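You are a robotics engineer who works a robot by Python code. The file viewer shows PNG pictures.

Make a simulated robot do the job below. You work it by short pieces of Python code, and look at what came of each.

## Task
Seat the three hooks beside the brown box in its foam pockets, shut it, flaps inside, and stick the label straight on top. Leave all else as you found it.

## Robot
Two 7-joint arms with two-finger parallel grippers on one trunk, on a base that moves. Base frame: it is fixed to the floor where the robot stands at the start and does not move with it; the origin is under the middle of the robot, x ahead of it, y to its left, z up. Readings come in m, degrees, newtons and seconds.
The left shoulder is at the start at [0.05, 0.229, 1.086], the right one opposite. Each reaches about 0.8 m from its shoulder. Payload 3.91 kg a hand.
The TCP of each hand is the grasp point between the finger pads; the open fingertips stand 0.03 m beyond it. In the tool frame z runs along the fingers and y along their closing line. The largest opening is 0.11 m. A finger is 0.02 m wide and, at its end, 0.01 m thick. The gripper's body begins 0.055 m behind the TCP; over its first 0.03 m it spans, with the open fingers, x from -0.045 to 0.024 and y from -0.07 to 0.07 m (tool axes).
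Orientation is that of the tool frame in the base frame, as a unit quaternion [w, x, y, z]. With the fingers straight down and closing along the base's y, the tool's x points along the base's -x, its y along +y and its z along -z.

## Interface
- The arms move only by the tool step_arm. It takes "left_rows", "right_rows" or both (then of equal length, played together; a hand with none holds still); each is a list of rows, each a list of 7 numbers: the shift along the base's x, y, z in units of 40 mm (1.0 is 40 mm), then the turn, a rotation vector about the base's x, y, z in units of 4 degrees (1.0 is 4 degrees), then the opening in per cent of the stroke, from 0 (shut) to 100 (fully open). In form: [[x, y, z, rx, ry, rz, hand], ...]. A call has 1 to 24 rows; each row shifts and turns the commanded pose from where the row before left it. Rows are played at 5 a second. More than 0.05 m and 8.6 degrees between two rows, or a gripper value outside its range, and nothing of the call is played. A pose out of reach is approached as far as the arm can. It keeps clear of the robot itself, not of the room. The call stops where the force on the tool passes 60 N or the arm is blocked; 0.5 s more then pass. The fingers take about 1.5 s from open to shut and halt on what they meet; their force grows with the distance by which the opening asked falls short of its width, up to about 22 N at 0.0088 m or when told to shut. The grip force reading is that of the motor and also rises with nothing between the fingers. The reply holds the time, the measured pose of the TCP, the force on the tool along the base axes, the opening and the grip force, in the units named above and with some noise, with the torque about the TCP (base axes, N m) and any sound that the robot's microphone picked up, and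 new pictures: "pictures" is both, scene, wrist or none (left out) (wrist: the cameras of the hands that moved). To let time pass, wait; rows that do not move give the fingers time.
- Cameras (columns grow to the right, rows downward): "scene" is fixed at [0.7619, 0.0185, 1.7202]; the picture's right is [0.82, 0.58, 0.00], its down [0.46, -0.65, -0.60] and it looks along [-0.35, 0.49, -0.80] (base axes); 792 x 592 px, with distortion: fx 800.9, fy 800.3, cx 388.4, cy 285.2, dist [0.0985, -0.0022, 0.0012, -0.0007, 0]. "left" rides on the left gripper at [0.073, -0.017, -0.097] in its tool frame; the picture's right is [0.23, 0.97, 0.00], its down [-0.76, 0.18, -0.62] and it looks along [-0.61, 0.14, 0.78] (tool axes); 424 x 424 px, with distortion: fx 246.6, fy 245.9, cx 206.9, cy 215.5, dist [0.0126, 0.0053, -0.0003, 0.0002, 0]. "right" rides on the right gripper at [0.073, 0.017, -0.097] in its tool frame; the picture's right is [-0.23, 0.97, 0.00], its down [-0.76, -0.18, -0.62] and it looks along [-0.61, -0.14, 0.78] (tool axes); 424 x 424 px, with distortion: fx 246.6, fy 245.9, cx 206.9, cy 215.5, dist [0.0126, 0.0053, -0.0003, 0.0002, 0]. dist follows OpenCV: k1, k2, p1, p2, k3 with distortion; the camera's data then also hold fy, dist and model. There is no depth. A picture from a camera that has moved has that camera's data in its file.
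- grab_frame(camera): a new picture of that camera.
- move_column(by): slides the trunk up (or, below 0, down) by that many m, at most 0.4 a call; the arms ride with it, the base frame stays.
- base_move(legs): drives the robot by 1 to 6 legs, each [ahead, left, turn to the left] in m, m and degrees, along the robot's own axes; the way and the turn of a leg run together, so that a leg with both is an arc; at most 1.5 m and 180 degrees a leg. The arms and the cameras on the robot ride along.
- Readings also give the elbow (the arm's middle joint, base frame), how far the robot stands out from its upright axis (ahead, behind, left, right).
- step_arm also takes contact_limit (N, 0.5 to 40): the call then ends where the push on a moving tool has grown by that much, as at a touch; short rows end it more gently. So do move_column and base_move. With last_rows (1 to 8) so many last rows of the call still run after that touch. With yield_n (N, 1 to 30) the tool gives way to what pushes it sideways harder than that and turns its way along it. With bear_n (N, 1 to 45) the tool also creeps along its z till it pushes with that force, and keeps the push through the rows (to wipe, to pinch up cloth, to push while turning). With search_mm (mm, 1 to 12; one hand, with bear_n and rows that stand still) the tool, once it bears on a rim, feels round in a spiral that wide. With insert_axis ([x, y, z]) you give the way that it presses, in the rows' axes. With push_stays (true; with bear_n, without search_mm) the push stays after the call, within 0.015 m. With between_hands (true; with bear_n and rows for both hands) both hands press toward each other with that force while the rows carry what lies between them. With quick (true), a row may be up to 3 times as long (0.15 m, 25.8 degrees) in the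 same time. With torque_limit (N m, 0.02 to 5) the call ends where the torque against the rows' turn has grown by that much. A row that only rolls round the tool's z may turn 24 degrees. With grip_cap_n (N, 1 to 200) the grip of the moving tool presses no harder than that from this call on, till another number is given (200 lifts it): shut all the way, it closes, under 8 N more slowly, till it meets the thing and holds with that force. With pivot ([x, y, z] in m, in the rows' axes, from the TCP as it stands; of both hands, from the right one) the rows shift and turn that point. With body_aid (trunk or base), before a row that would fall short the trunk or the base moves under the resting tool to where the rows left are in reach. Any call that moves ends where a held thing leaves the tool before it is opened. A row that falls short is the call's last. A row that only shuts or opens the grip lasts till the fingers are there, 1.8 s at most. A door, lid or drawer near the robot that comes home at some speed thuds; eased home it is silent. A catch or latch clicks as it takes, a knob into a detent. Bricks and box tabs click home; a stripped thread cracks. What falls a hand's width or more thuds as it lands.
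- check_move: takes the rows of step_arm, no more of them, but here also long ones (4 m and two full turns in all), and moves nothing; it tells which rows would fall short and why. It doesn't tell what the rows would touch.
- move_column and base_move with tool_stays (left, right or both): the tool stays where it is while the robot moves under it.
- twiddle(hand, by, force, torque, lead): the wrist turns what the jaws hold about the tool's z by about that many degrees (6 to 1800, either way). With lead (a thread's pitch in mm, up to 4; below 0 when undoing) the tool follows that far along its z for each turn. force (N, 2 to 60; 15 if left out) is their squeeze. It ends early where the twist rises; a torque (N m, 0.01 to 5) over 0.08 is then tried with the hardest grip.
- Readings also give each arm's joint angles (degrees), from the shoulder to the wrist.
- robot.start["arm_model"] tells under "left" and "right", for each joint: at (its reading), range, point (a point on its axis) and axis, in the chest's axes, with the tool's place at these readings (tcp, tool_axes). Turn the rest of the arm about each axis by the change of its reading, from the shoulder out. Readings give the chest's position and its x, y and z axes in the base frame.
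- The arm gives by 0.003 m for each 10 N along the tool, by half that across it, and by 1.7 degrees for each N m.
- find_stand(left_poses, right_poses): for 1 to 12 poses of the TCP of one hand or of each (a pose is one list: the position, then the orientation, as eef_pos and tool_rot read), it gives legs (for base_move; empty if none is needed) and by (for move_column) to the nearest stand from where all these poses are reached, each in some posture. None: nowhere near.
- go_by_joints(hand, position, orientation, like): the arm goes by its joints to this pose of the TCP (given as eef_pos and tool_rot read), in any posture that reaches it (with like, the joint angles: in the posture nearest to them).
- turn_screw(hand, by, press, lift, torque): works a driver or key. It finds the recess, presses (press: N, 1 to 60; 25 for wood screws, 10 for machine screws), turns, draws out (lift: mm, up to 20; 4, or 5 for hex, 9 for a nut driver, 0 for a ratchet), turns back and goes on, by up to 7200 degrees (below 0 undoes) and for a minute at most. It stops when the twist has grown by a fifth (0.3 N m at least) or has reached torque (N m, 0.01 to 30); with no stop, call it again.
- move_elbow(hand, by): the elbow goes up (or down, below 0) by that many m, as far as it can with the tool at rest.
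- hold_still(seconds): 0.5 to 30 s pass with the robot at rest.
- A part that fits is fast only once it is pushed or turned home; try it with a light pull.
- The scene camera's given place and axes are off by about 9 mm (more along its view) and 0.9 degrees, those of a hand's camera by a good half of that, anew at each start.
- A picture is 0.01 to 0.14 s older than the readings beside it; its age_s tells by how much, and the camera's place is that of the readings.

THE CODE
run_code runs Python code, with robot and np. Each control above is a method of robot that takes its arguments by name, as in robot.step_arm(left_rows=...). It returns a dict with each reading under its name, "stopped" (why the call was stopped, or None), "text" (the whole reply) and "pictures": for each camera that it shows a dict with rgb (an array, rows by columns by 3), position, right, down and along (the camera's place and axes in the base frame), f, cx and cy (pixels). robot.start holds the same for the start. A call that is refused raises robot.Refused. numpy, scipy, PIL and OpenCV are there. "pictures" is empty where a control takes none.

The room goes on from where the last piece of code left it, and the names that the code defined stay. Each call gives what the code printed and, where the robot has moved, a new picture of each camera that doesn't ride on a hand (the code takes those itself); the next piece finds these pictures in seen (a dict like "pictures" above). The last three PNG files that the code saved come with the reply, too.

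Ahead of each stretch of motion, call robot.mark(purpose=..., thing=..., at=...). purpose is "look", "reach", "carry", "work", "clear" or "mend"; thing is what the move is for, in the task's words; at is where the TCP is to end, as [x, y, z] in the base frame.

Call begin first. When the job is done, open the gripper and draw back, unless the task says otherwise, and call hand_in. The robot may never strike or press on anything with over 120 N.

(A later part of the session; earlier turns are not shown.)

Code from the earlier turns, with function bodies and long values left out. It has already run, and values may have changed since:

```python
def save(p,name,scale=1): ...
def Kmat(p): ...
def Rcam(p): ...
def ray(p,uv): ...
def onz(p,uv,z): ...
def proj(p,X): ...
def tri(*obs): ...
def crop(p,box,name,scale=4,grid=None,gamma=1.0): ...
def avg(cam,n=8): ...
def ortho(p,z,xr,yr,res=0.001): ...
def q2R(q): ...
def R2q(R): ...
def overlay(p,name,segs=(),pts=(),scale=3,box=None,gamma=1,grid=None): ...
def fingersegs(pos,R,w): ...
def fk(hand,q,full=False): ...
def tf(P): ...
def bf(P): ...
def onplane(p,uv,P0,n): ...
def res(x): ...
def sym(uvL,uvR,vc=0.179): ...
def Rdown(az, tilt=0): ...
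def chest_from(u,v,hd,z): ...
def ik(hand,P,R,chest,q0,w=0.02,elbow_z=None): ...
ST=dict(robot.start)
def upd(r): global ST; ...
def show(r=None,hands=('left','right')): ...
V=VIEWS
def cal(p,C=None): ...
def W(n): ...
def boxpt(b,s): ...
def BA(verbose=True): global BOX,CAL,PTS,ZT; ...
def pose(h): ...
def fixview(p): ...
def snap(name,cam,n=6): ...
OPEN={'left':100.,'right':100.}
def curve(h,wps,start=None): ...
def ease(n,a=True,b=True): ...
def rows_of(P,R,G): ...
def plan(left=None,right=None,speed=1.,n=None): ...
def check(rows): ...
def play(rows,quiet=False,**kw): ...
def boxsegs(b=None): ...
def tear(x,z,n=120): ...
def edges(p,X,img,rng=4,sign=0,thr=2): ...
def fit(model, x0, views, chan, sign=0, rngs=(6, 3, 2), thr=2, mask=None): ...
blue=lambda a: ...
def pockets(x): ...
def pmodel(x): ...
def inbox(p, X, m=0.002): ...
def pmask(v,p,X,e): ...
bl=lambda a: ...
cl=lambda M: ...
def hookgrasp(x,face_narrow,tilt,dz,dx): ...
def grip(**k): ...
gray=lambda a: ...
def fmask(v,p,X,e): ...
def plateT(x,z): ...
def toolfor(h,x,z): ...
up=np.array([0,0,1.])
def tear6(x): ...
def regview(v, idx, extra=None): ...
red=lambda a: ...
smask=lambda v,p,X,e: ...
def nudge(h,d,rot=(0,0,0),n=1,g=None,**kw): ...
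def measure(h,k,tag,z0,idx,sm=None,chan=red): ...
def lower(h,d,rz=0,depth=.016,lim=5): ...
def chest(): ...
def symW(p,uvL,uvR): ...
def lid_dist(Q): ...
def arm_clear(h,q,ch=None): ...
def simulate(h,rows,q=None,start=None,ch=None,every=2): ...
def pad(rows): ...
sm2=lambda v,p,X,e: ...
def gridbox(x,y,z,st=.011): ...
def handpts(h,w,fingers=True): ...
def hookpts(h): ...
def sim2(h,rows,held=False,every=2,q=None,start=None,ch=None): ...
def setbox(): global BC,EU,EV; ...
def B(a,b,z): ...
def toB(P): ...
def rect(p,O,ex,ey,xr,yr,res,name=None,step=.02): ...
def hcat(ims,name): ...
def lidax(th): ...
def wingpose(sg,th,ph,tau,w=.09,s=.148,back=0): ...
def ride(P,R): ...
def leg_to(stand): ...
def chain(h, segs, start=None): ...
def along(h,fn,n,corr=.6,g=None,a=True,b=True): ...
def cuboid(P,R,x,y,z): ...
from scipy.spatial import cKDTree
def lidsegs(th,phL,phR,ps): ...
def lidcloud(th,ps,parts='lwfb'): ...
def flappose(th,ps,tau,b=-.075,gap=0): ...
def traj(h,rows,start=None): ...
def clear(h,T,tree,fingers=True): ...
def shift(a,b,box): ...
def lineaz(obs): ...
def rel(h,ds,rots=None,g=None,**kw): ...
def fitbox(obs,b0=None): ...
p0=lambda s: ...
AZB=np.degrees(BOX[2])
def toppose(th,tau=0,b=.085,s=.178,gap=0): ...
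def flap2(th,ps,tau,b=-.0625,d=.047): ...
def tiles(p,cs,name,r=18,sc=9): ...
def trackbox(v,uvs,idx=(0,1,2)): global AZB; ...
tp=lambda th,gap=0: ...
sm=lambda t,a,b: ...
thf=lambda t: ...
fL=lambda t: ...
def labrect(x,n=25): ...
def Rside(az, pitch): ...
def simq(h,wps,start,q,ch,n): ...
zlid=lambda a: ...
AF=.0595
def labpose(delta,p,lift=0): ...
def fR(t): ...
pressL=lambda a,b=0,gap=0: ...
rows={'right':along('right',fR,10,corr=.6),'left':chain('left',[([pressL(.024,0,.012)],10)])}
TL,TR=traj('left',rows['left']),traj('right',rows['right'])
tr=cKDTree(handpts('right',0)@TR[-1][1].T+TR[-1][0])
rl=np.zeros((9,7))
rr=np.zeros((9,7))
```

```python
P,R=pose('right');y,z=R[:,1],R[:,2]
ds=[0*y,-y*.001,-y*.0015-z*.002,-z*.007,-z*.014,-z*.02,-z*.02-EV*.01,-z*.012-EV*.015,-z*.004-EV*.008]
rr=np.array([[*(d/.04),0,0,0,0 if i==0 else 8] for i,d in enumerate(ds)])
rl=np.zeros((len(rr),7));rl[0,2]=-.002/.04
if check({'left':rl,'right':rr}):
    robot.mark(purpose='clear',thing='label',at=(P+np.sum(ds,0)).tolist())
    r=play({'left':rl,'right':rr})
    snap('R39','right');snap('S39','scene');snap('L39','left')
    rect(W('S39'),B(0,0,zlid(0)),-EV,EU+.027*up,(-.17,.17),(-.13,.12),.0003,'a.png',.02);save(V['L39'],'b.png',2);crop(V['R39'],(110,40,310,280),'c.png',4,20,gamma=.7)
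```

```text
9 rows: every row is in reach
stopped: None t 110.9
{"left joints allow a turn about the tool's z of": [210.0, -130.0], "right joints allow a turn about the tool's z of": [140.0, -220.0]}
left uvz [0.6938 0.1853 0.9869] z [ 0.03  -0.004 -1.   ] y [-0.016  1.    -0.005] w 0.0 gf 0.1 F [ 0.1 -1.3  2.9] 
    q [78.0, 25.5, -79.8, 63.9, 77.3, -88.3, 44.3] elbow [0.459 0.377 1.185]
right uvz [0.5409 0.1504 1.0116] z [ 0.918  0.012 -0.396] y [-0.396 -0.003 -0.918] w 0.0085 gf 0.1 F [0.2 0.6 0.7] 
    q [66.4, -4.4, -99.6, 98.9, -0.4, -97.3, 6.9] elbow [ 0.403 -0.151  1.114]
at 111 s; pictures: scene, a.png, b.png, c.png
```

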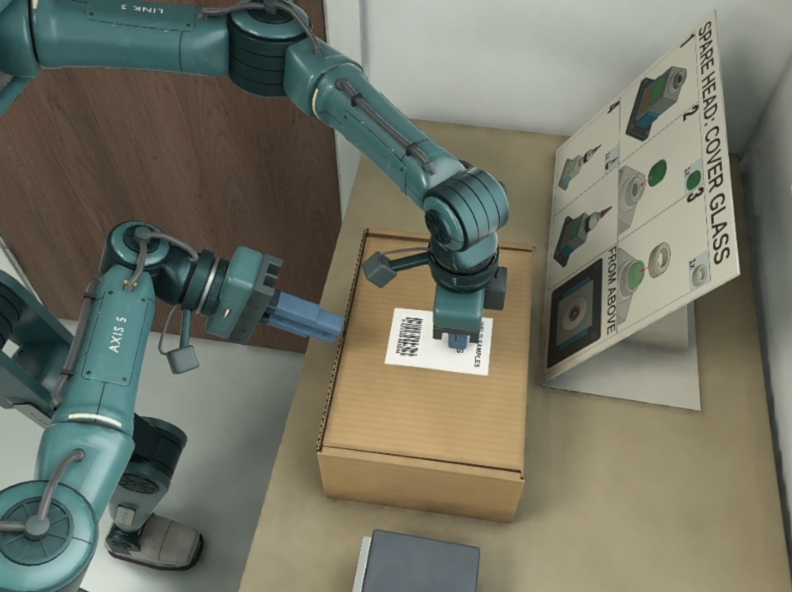

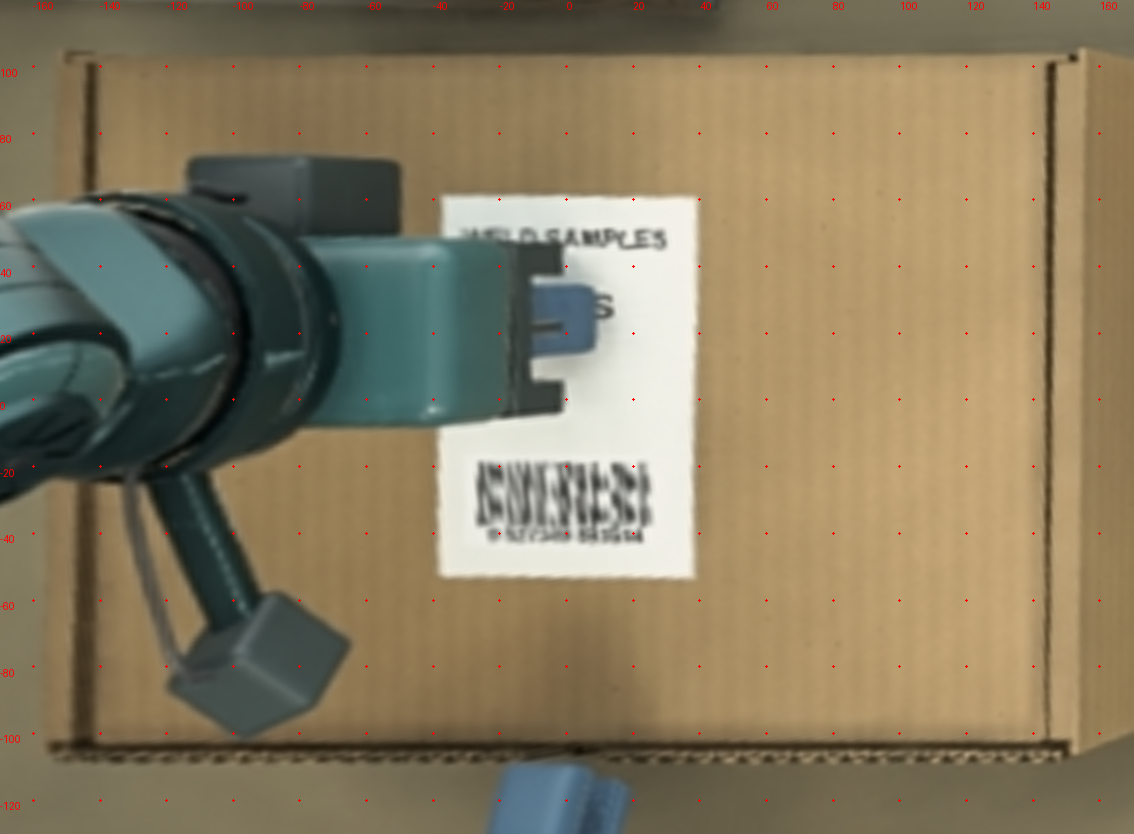

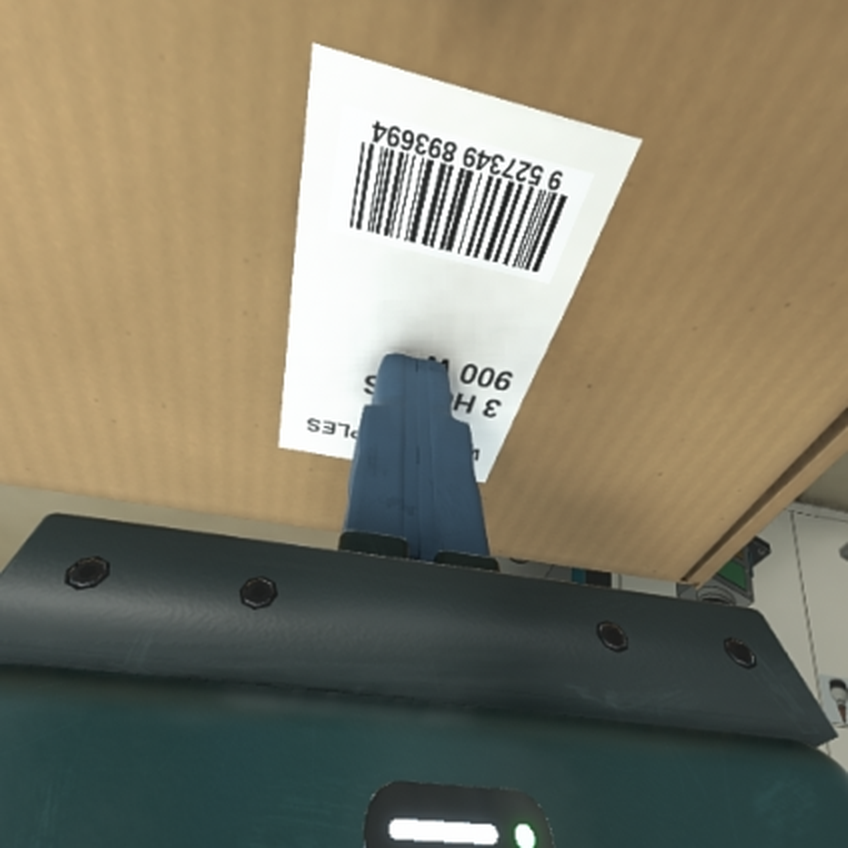

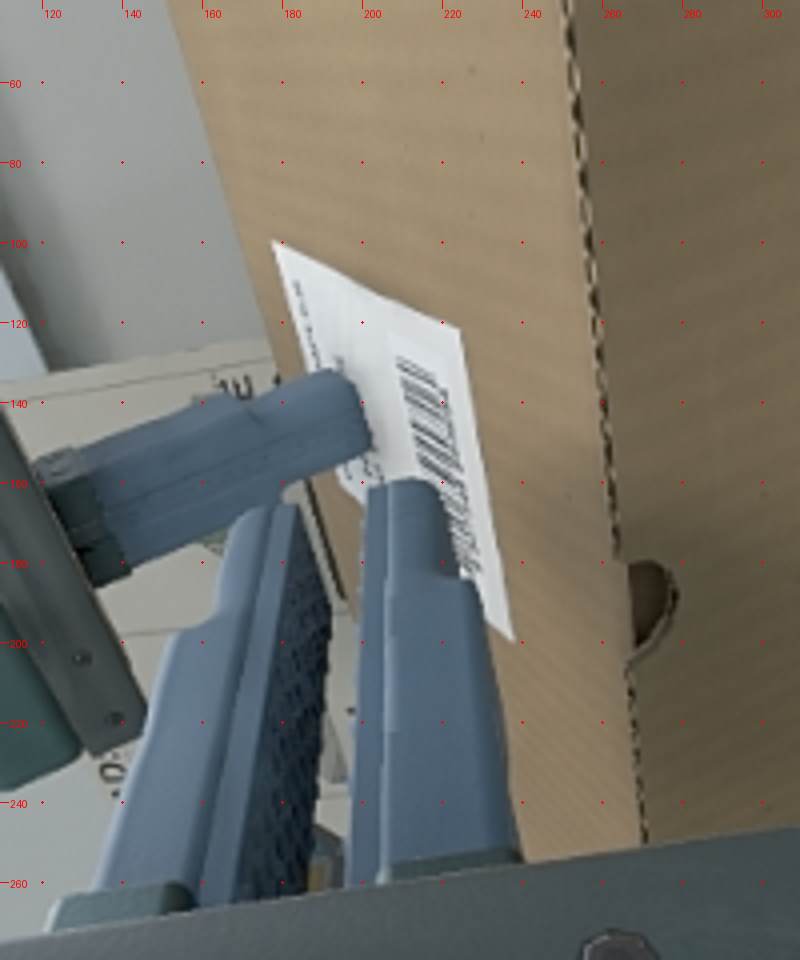

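```python
def dab(a0,a1,depth0,depth1,g):
    d=EU*(a1-a0)+up*(zlid(a1)-zlid(a0))
    ds=[up*(depth0+.004),up*.002+d*.3,d*.5,d*.2-up*.003,-up*.003,-up*depth1*.6,-up*depth1*.4,0*up,0*up]
    return np.array([[*(x/.04),0,0,0,OPEN['left'] if i<2 else g] for i,x in enumerate(ds)])
rest=(bf([.49,-.06,1.04]),Rside(5,28),100)
rr=plan(right=[rest],n=9)['right']
a0,d0=.024,.001;depth=.0036
for k,a1 in enumerate((.044,.004,-.036)):
    rows={'left':dab(a0,a1,d0,depth,27)}
    if k==0:
        rows['right']=rr
        if not check(rows): break
    robot.mark(purpose='work',thing='label',at=pressL(a1)[0].tolist())
    r=play(rows);a0,d0=a1,depth
    if r['stopped'] or ST['left_contact_force'][2]>25: break
snap('R40','right');snap('S40','scene');save(snap('L40','left'),'a.png',2);save(V['R40'],'b.png',2)
```

```text
9 rows: every row is in reach
stopped: None t 113.7
{"left joints allow a turn about the tool's z of": [210.0, -130.0], "right joints allow a turn about the tool's z of": [240.0, -230.0]}
left uvz [0.7148 0.1845 0.9865] z [ 0.027  0.    -1.   ] y [-0.016  1.    -0.   ] w 0.0305 gf 0.7 F [0.1 1.3 6.7] 
    q [78.7, 21.5, -79.6, 55.1, 76.9, -87.9, 39.6] elbow [0.465 0.358 1.186]
right uvz [ 0.4894 -0.0593  1.0415] z [ 0.88   0.073 -0.469] y [-0.467 -0.042 -0.883] w 0.1096 gf 0.1 F [ 0.8 -0.4  0.1] 
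    q [72.0, 40.3, -101.1, 139.3, 1.7, -88.5, 3.5] elbow [ 0.334 -0.371  1.16 ]
stopped: None t 115.6
{'left_mean force': [0.8, 1.28, 8.69], 'right_mean force': [0.09, -0.18, 0.18], "left joints allow a turn about the tool's z of": [220.0, -120.0]}
left uvz [0.6759 0.1855 0.9862] z [ 0.03  -0.002 -1.   ] y [-0.014  1.    -0.003] w 0.03 gf 0.0 F [1.1 0.5 8.7] 
    q [76.5, 28.4, -78.8, 71.0, 75.9, -89.2, 48.3] elbow [0.453 0.392 1.18 ]
stopped: None t 117.5
{'left_mean force': [-1.91, -0.48, 6.15], 'right_mean force': [0.1, -0.05, 0.38], "left joints allow a turn about the tool's z of": [230.0, -120.0]}
left uvz [0.6345 0.1844 0.9853] z [ 0.026 -0.002 -1.   ] y [-0.014  1.    -0.002] w 0.0302 gf 0.1 F [-1.7  0.6  6. ] 
    q [75.7, 33.5, -80.1, 83.7, 76.9, -89.6, 55.9] elbow [0.44  0.419 1.176]
at 118 s; pictures: scene, a.png, b.png
```

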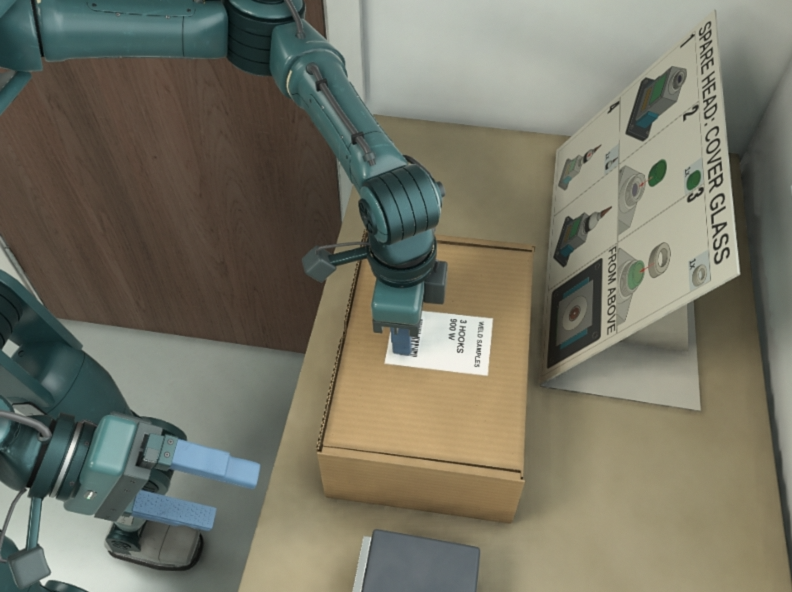

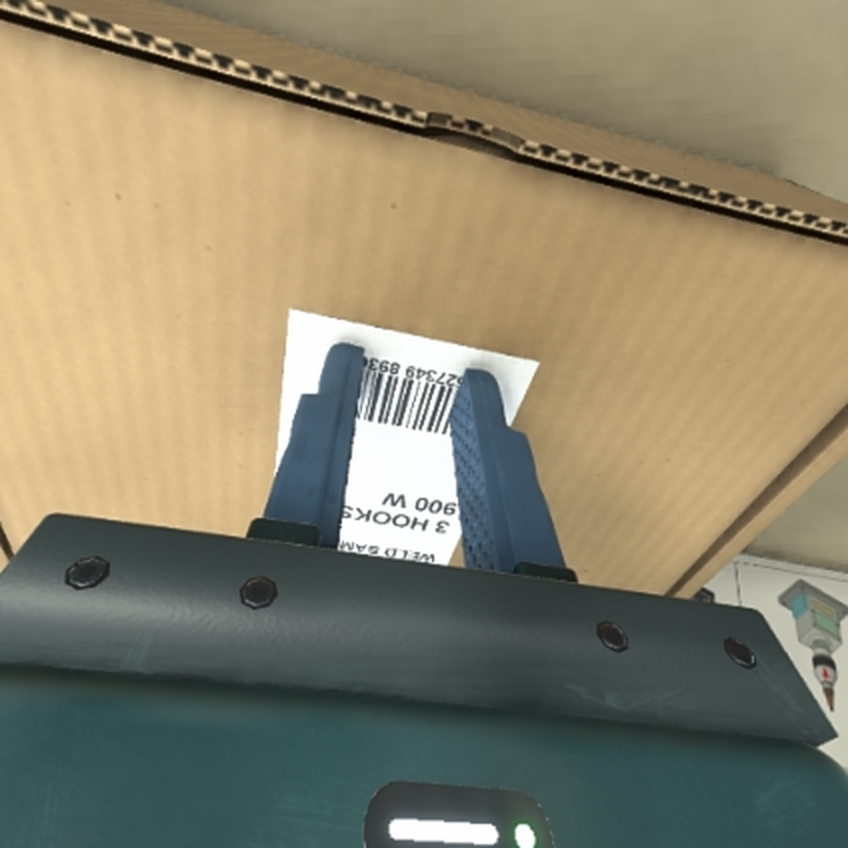

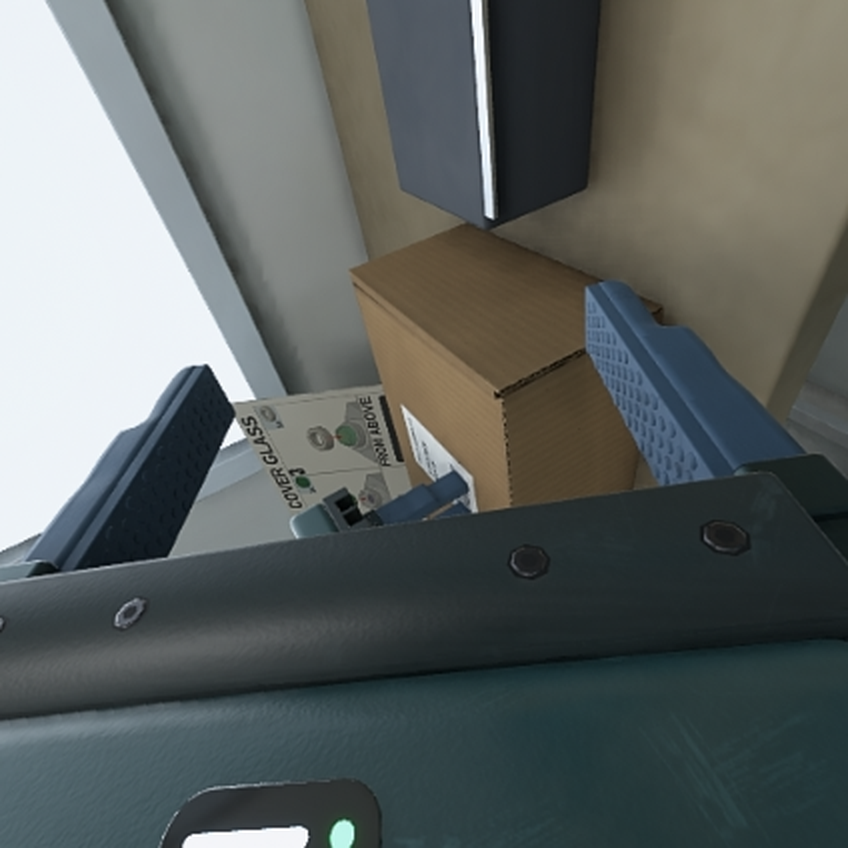

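```python
sl=EU+.027*up
robot.mark(purpose='work',thing='label',at=pressL(.044)[0].tolist())
r=rel('left',[-up*.0015,-up*.001,0*up,0*up])
r=rel('left',[up*.003,up*.0005+sl*.002,sl*.005,sl*.005,sl*.002])
snap('S41','scene');save(snap('L41','left'),'a.png',2)
print('label',shift('S40','S41',(440,305,500,385)),'box',shift('S40','S41',(505,460,530,490)),shift('S40','S41',(305,435,335,465)))
```

```text
stopped: None t 118.4
{'left_mean force': [-3.06, -0.13, 9.86], 'right_mean force': [-0.08, 0.08, -0.16], "left joints allow a turn about the tool's z of": [220.0, -120.0]}
left uvz [0.6347 0.1846 0.9853] z [ 0.027  0.    -1.   ] y [-0.014  1.    -0.   ] w 0.0302 gf 0.1 F [-2.   2.1  9.4] 
    q [75.7, 33.5, -80.1, 83.6, 76.8, -89.6, 55.8] elbow [0.442 0.416 1.177]
stopped: None t 119.8
{"left joints allow a turn about the tool's z of": [220.0, -120.0]}
left uvz [0.6473 0.1836 0.9845] z [ 0.025  0.001 -1.   ] y [-0.014  1.     0.   ] w 0.0302 gf 0.4 F [-2.7  0.1  4.6] 
    q [76.1, 31.7, -79.9, 79.3, 76.8, -89.6, 53.4] elbow [0.444 0.411 1.176]
label [1.7252 0.2751] box [1.4798 0.2923] [ 1.3954 -0.317 ]
at 120 s; pictures: scene, a.png
```

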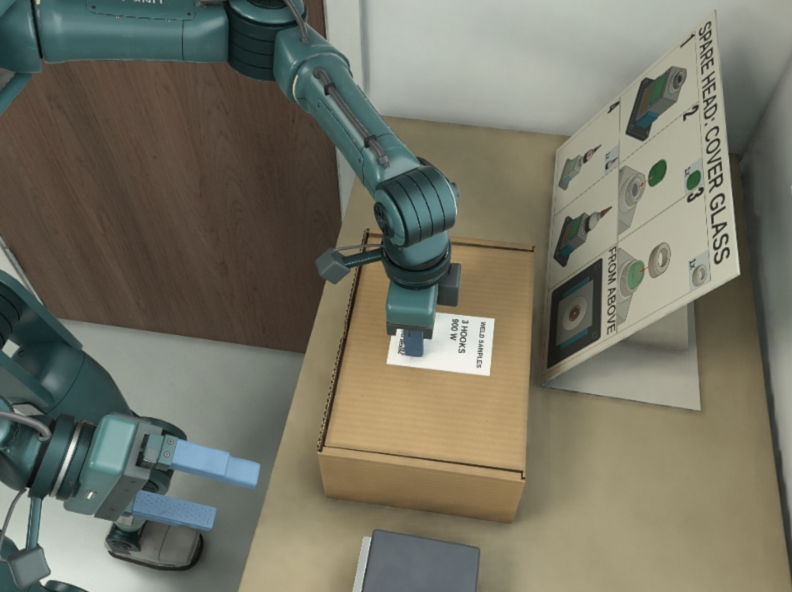

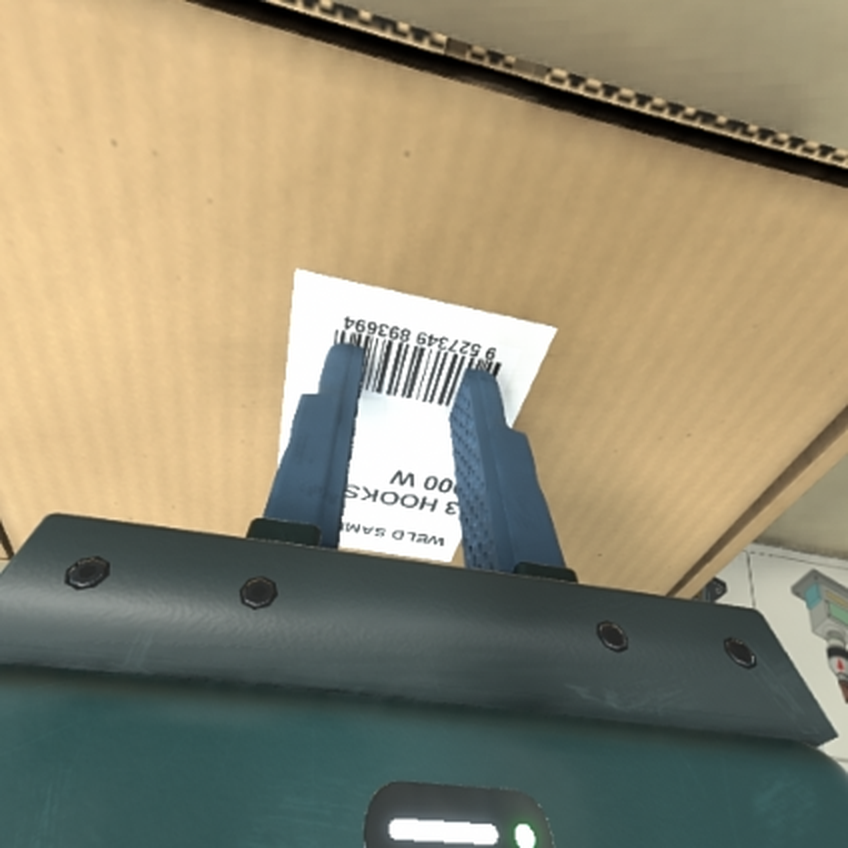

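```python
P,R=pose('left');wl=(bf([.55,.30,1.13]),Rdown(-12,10),100)
rows=plan(left=[(P+up*.025,R,27),wl],speed=.65)
if check(rows):
    robot.mark(purpose='clear',thing='label',at=wl[0].tolist())
    r=play(rows)
snap('S42','scene');save(snap('L42','left'),'b.png',2);save(snap('R42','right'),'c.png',2)
rect(W('S42'),B(0,0,zlid(0)),-EV,EU+.027*up,(-.18,.18),(-.13,.14),.0003,'a.png',.02)
print('box foot',shift('S40','S42',(312,480,345,510)),shift('S40','S42',(490,505,525,535)))
x=fit(lambda x:[labrect(np.r_[x,.956,.115,.076,.027])],[BOX[0]+.005,BOX[1],BOX[2]],[('S42',[0])],blue,-1,rngs=(5,3,2),thr=8);print('label',toB(bf([x[0],x[1],0])),np.degrees(x[2])-AZB)
print('sign',shift('S0','S42',(600,60,720,330)),'dispenser',shift('S0','S42',(440,535,490,556)))
```

```text
9 rows: every row is in reach
stopped: None t 122.1
{"left joints allow a turn about the tool's z of": [210.0, -120.0]}
left uvz [0.5524 0.3031 1.1276] z [ 0.169 -0.036 -0.985] y [0.211 0.978 0.   ] w 0.1098 gf 0.0 F [ 0.1 -0.4 -0.7] 
    q [84.6, 63.2, -69.3, 114.7, 87.3, -98.3, 44.1] elbow [0.349 0.543 1.231]
box foot [0.3924 0.1479] [-0.0387  0.215 ]
n 100 med 0.25
label [ 0.0061 -0.0006  0.    ] -0.4826917980306007
sign [-0.1164 -0.0064] dispenser [ 0.227  -0.1561]
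at 122 s; pictures: scene, b.png, c.png, a.png
```

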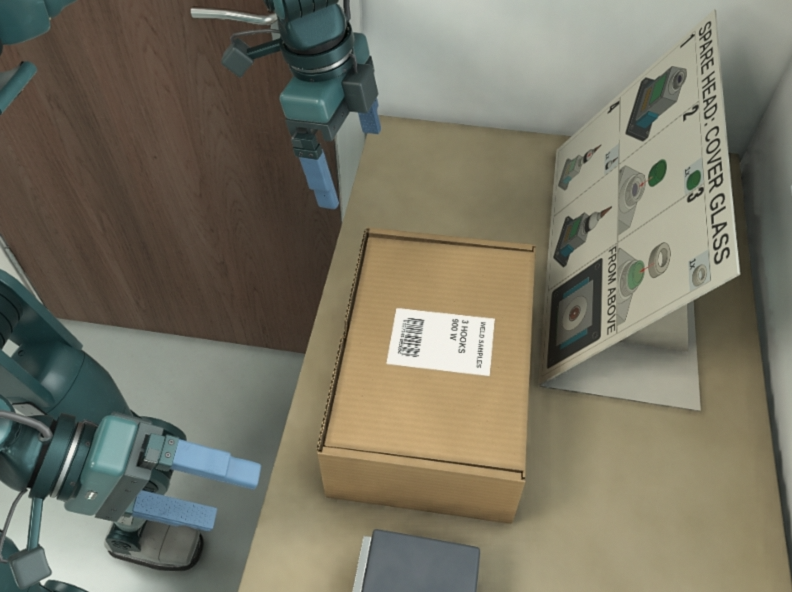

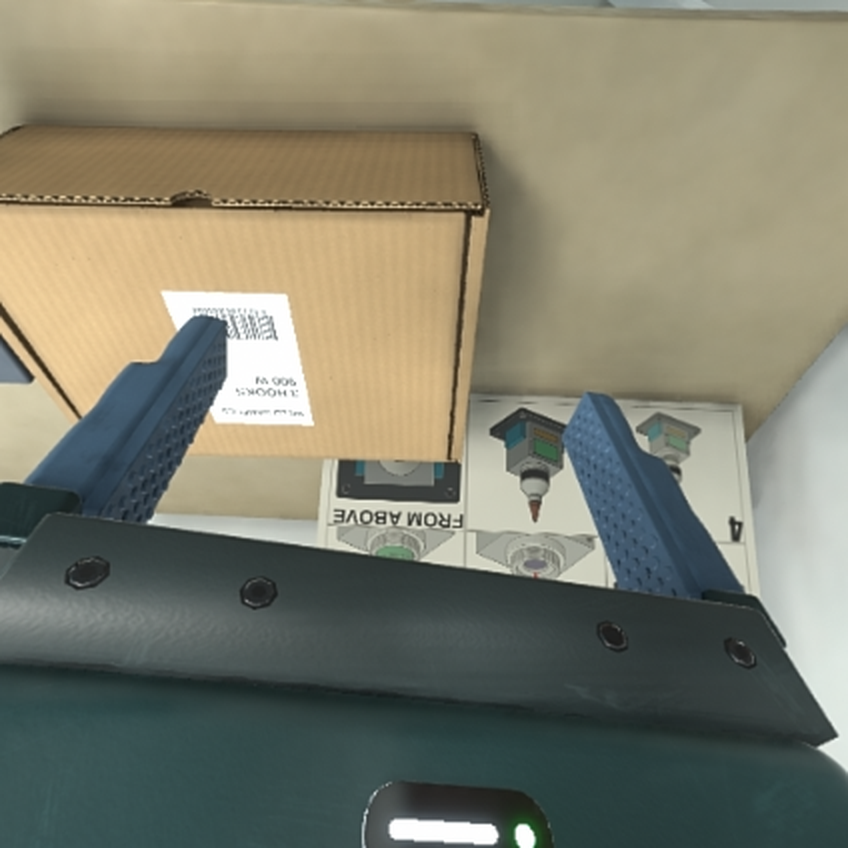

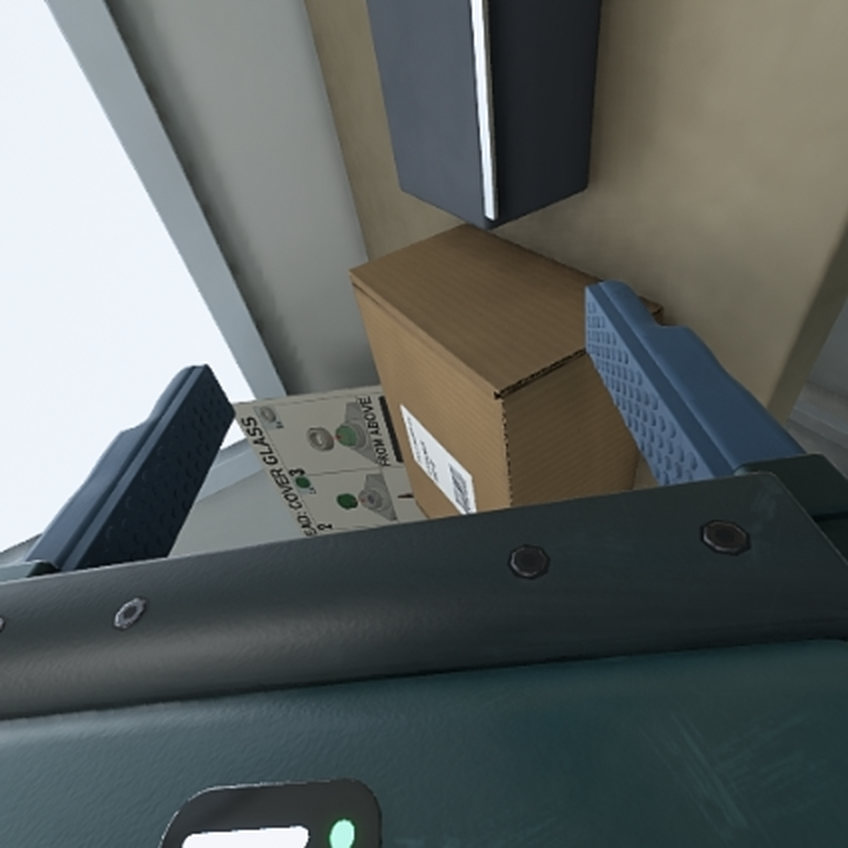

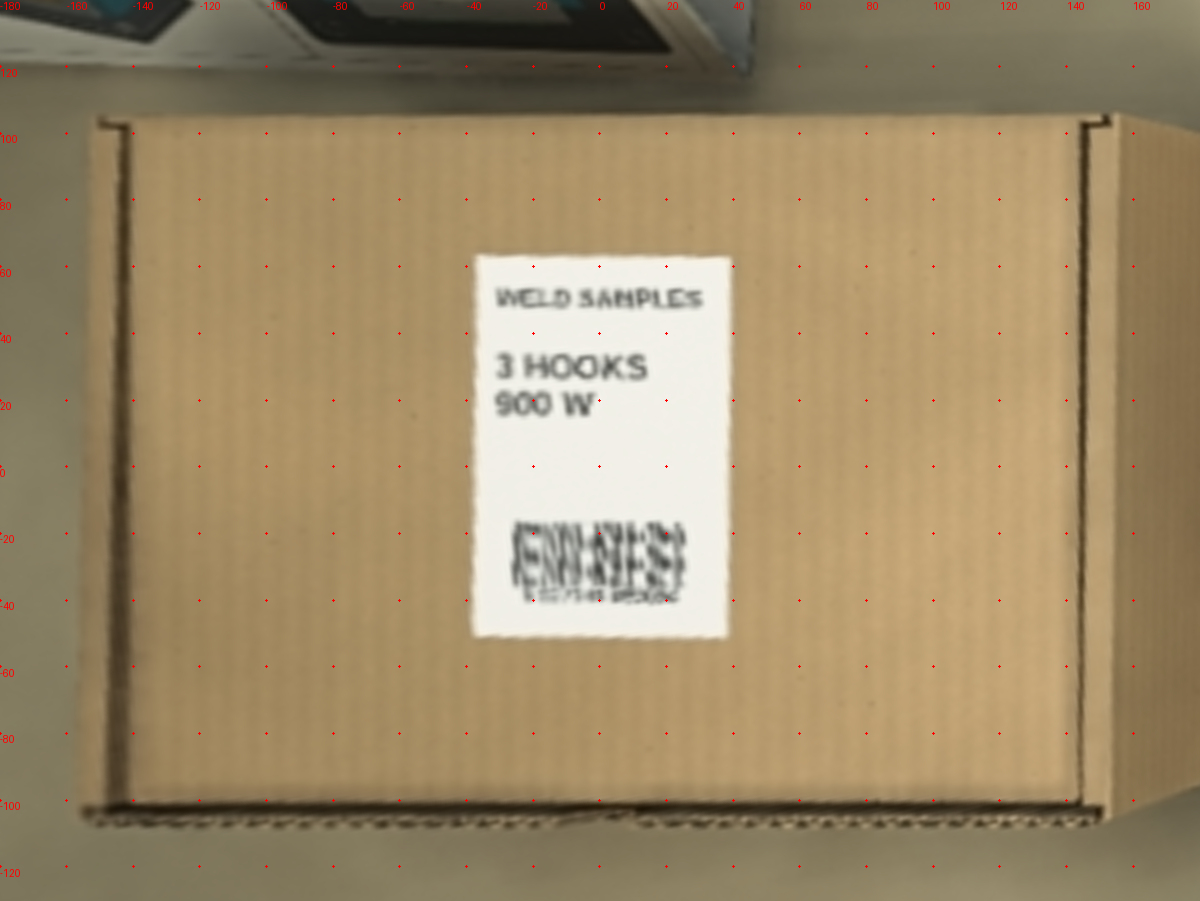

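Request:
hand_in()

```text
Handed in.
```

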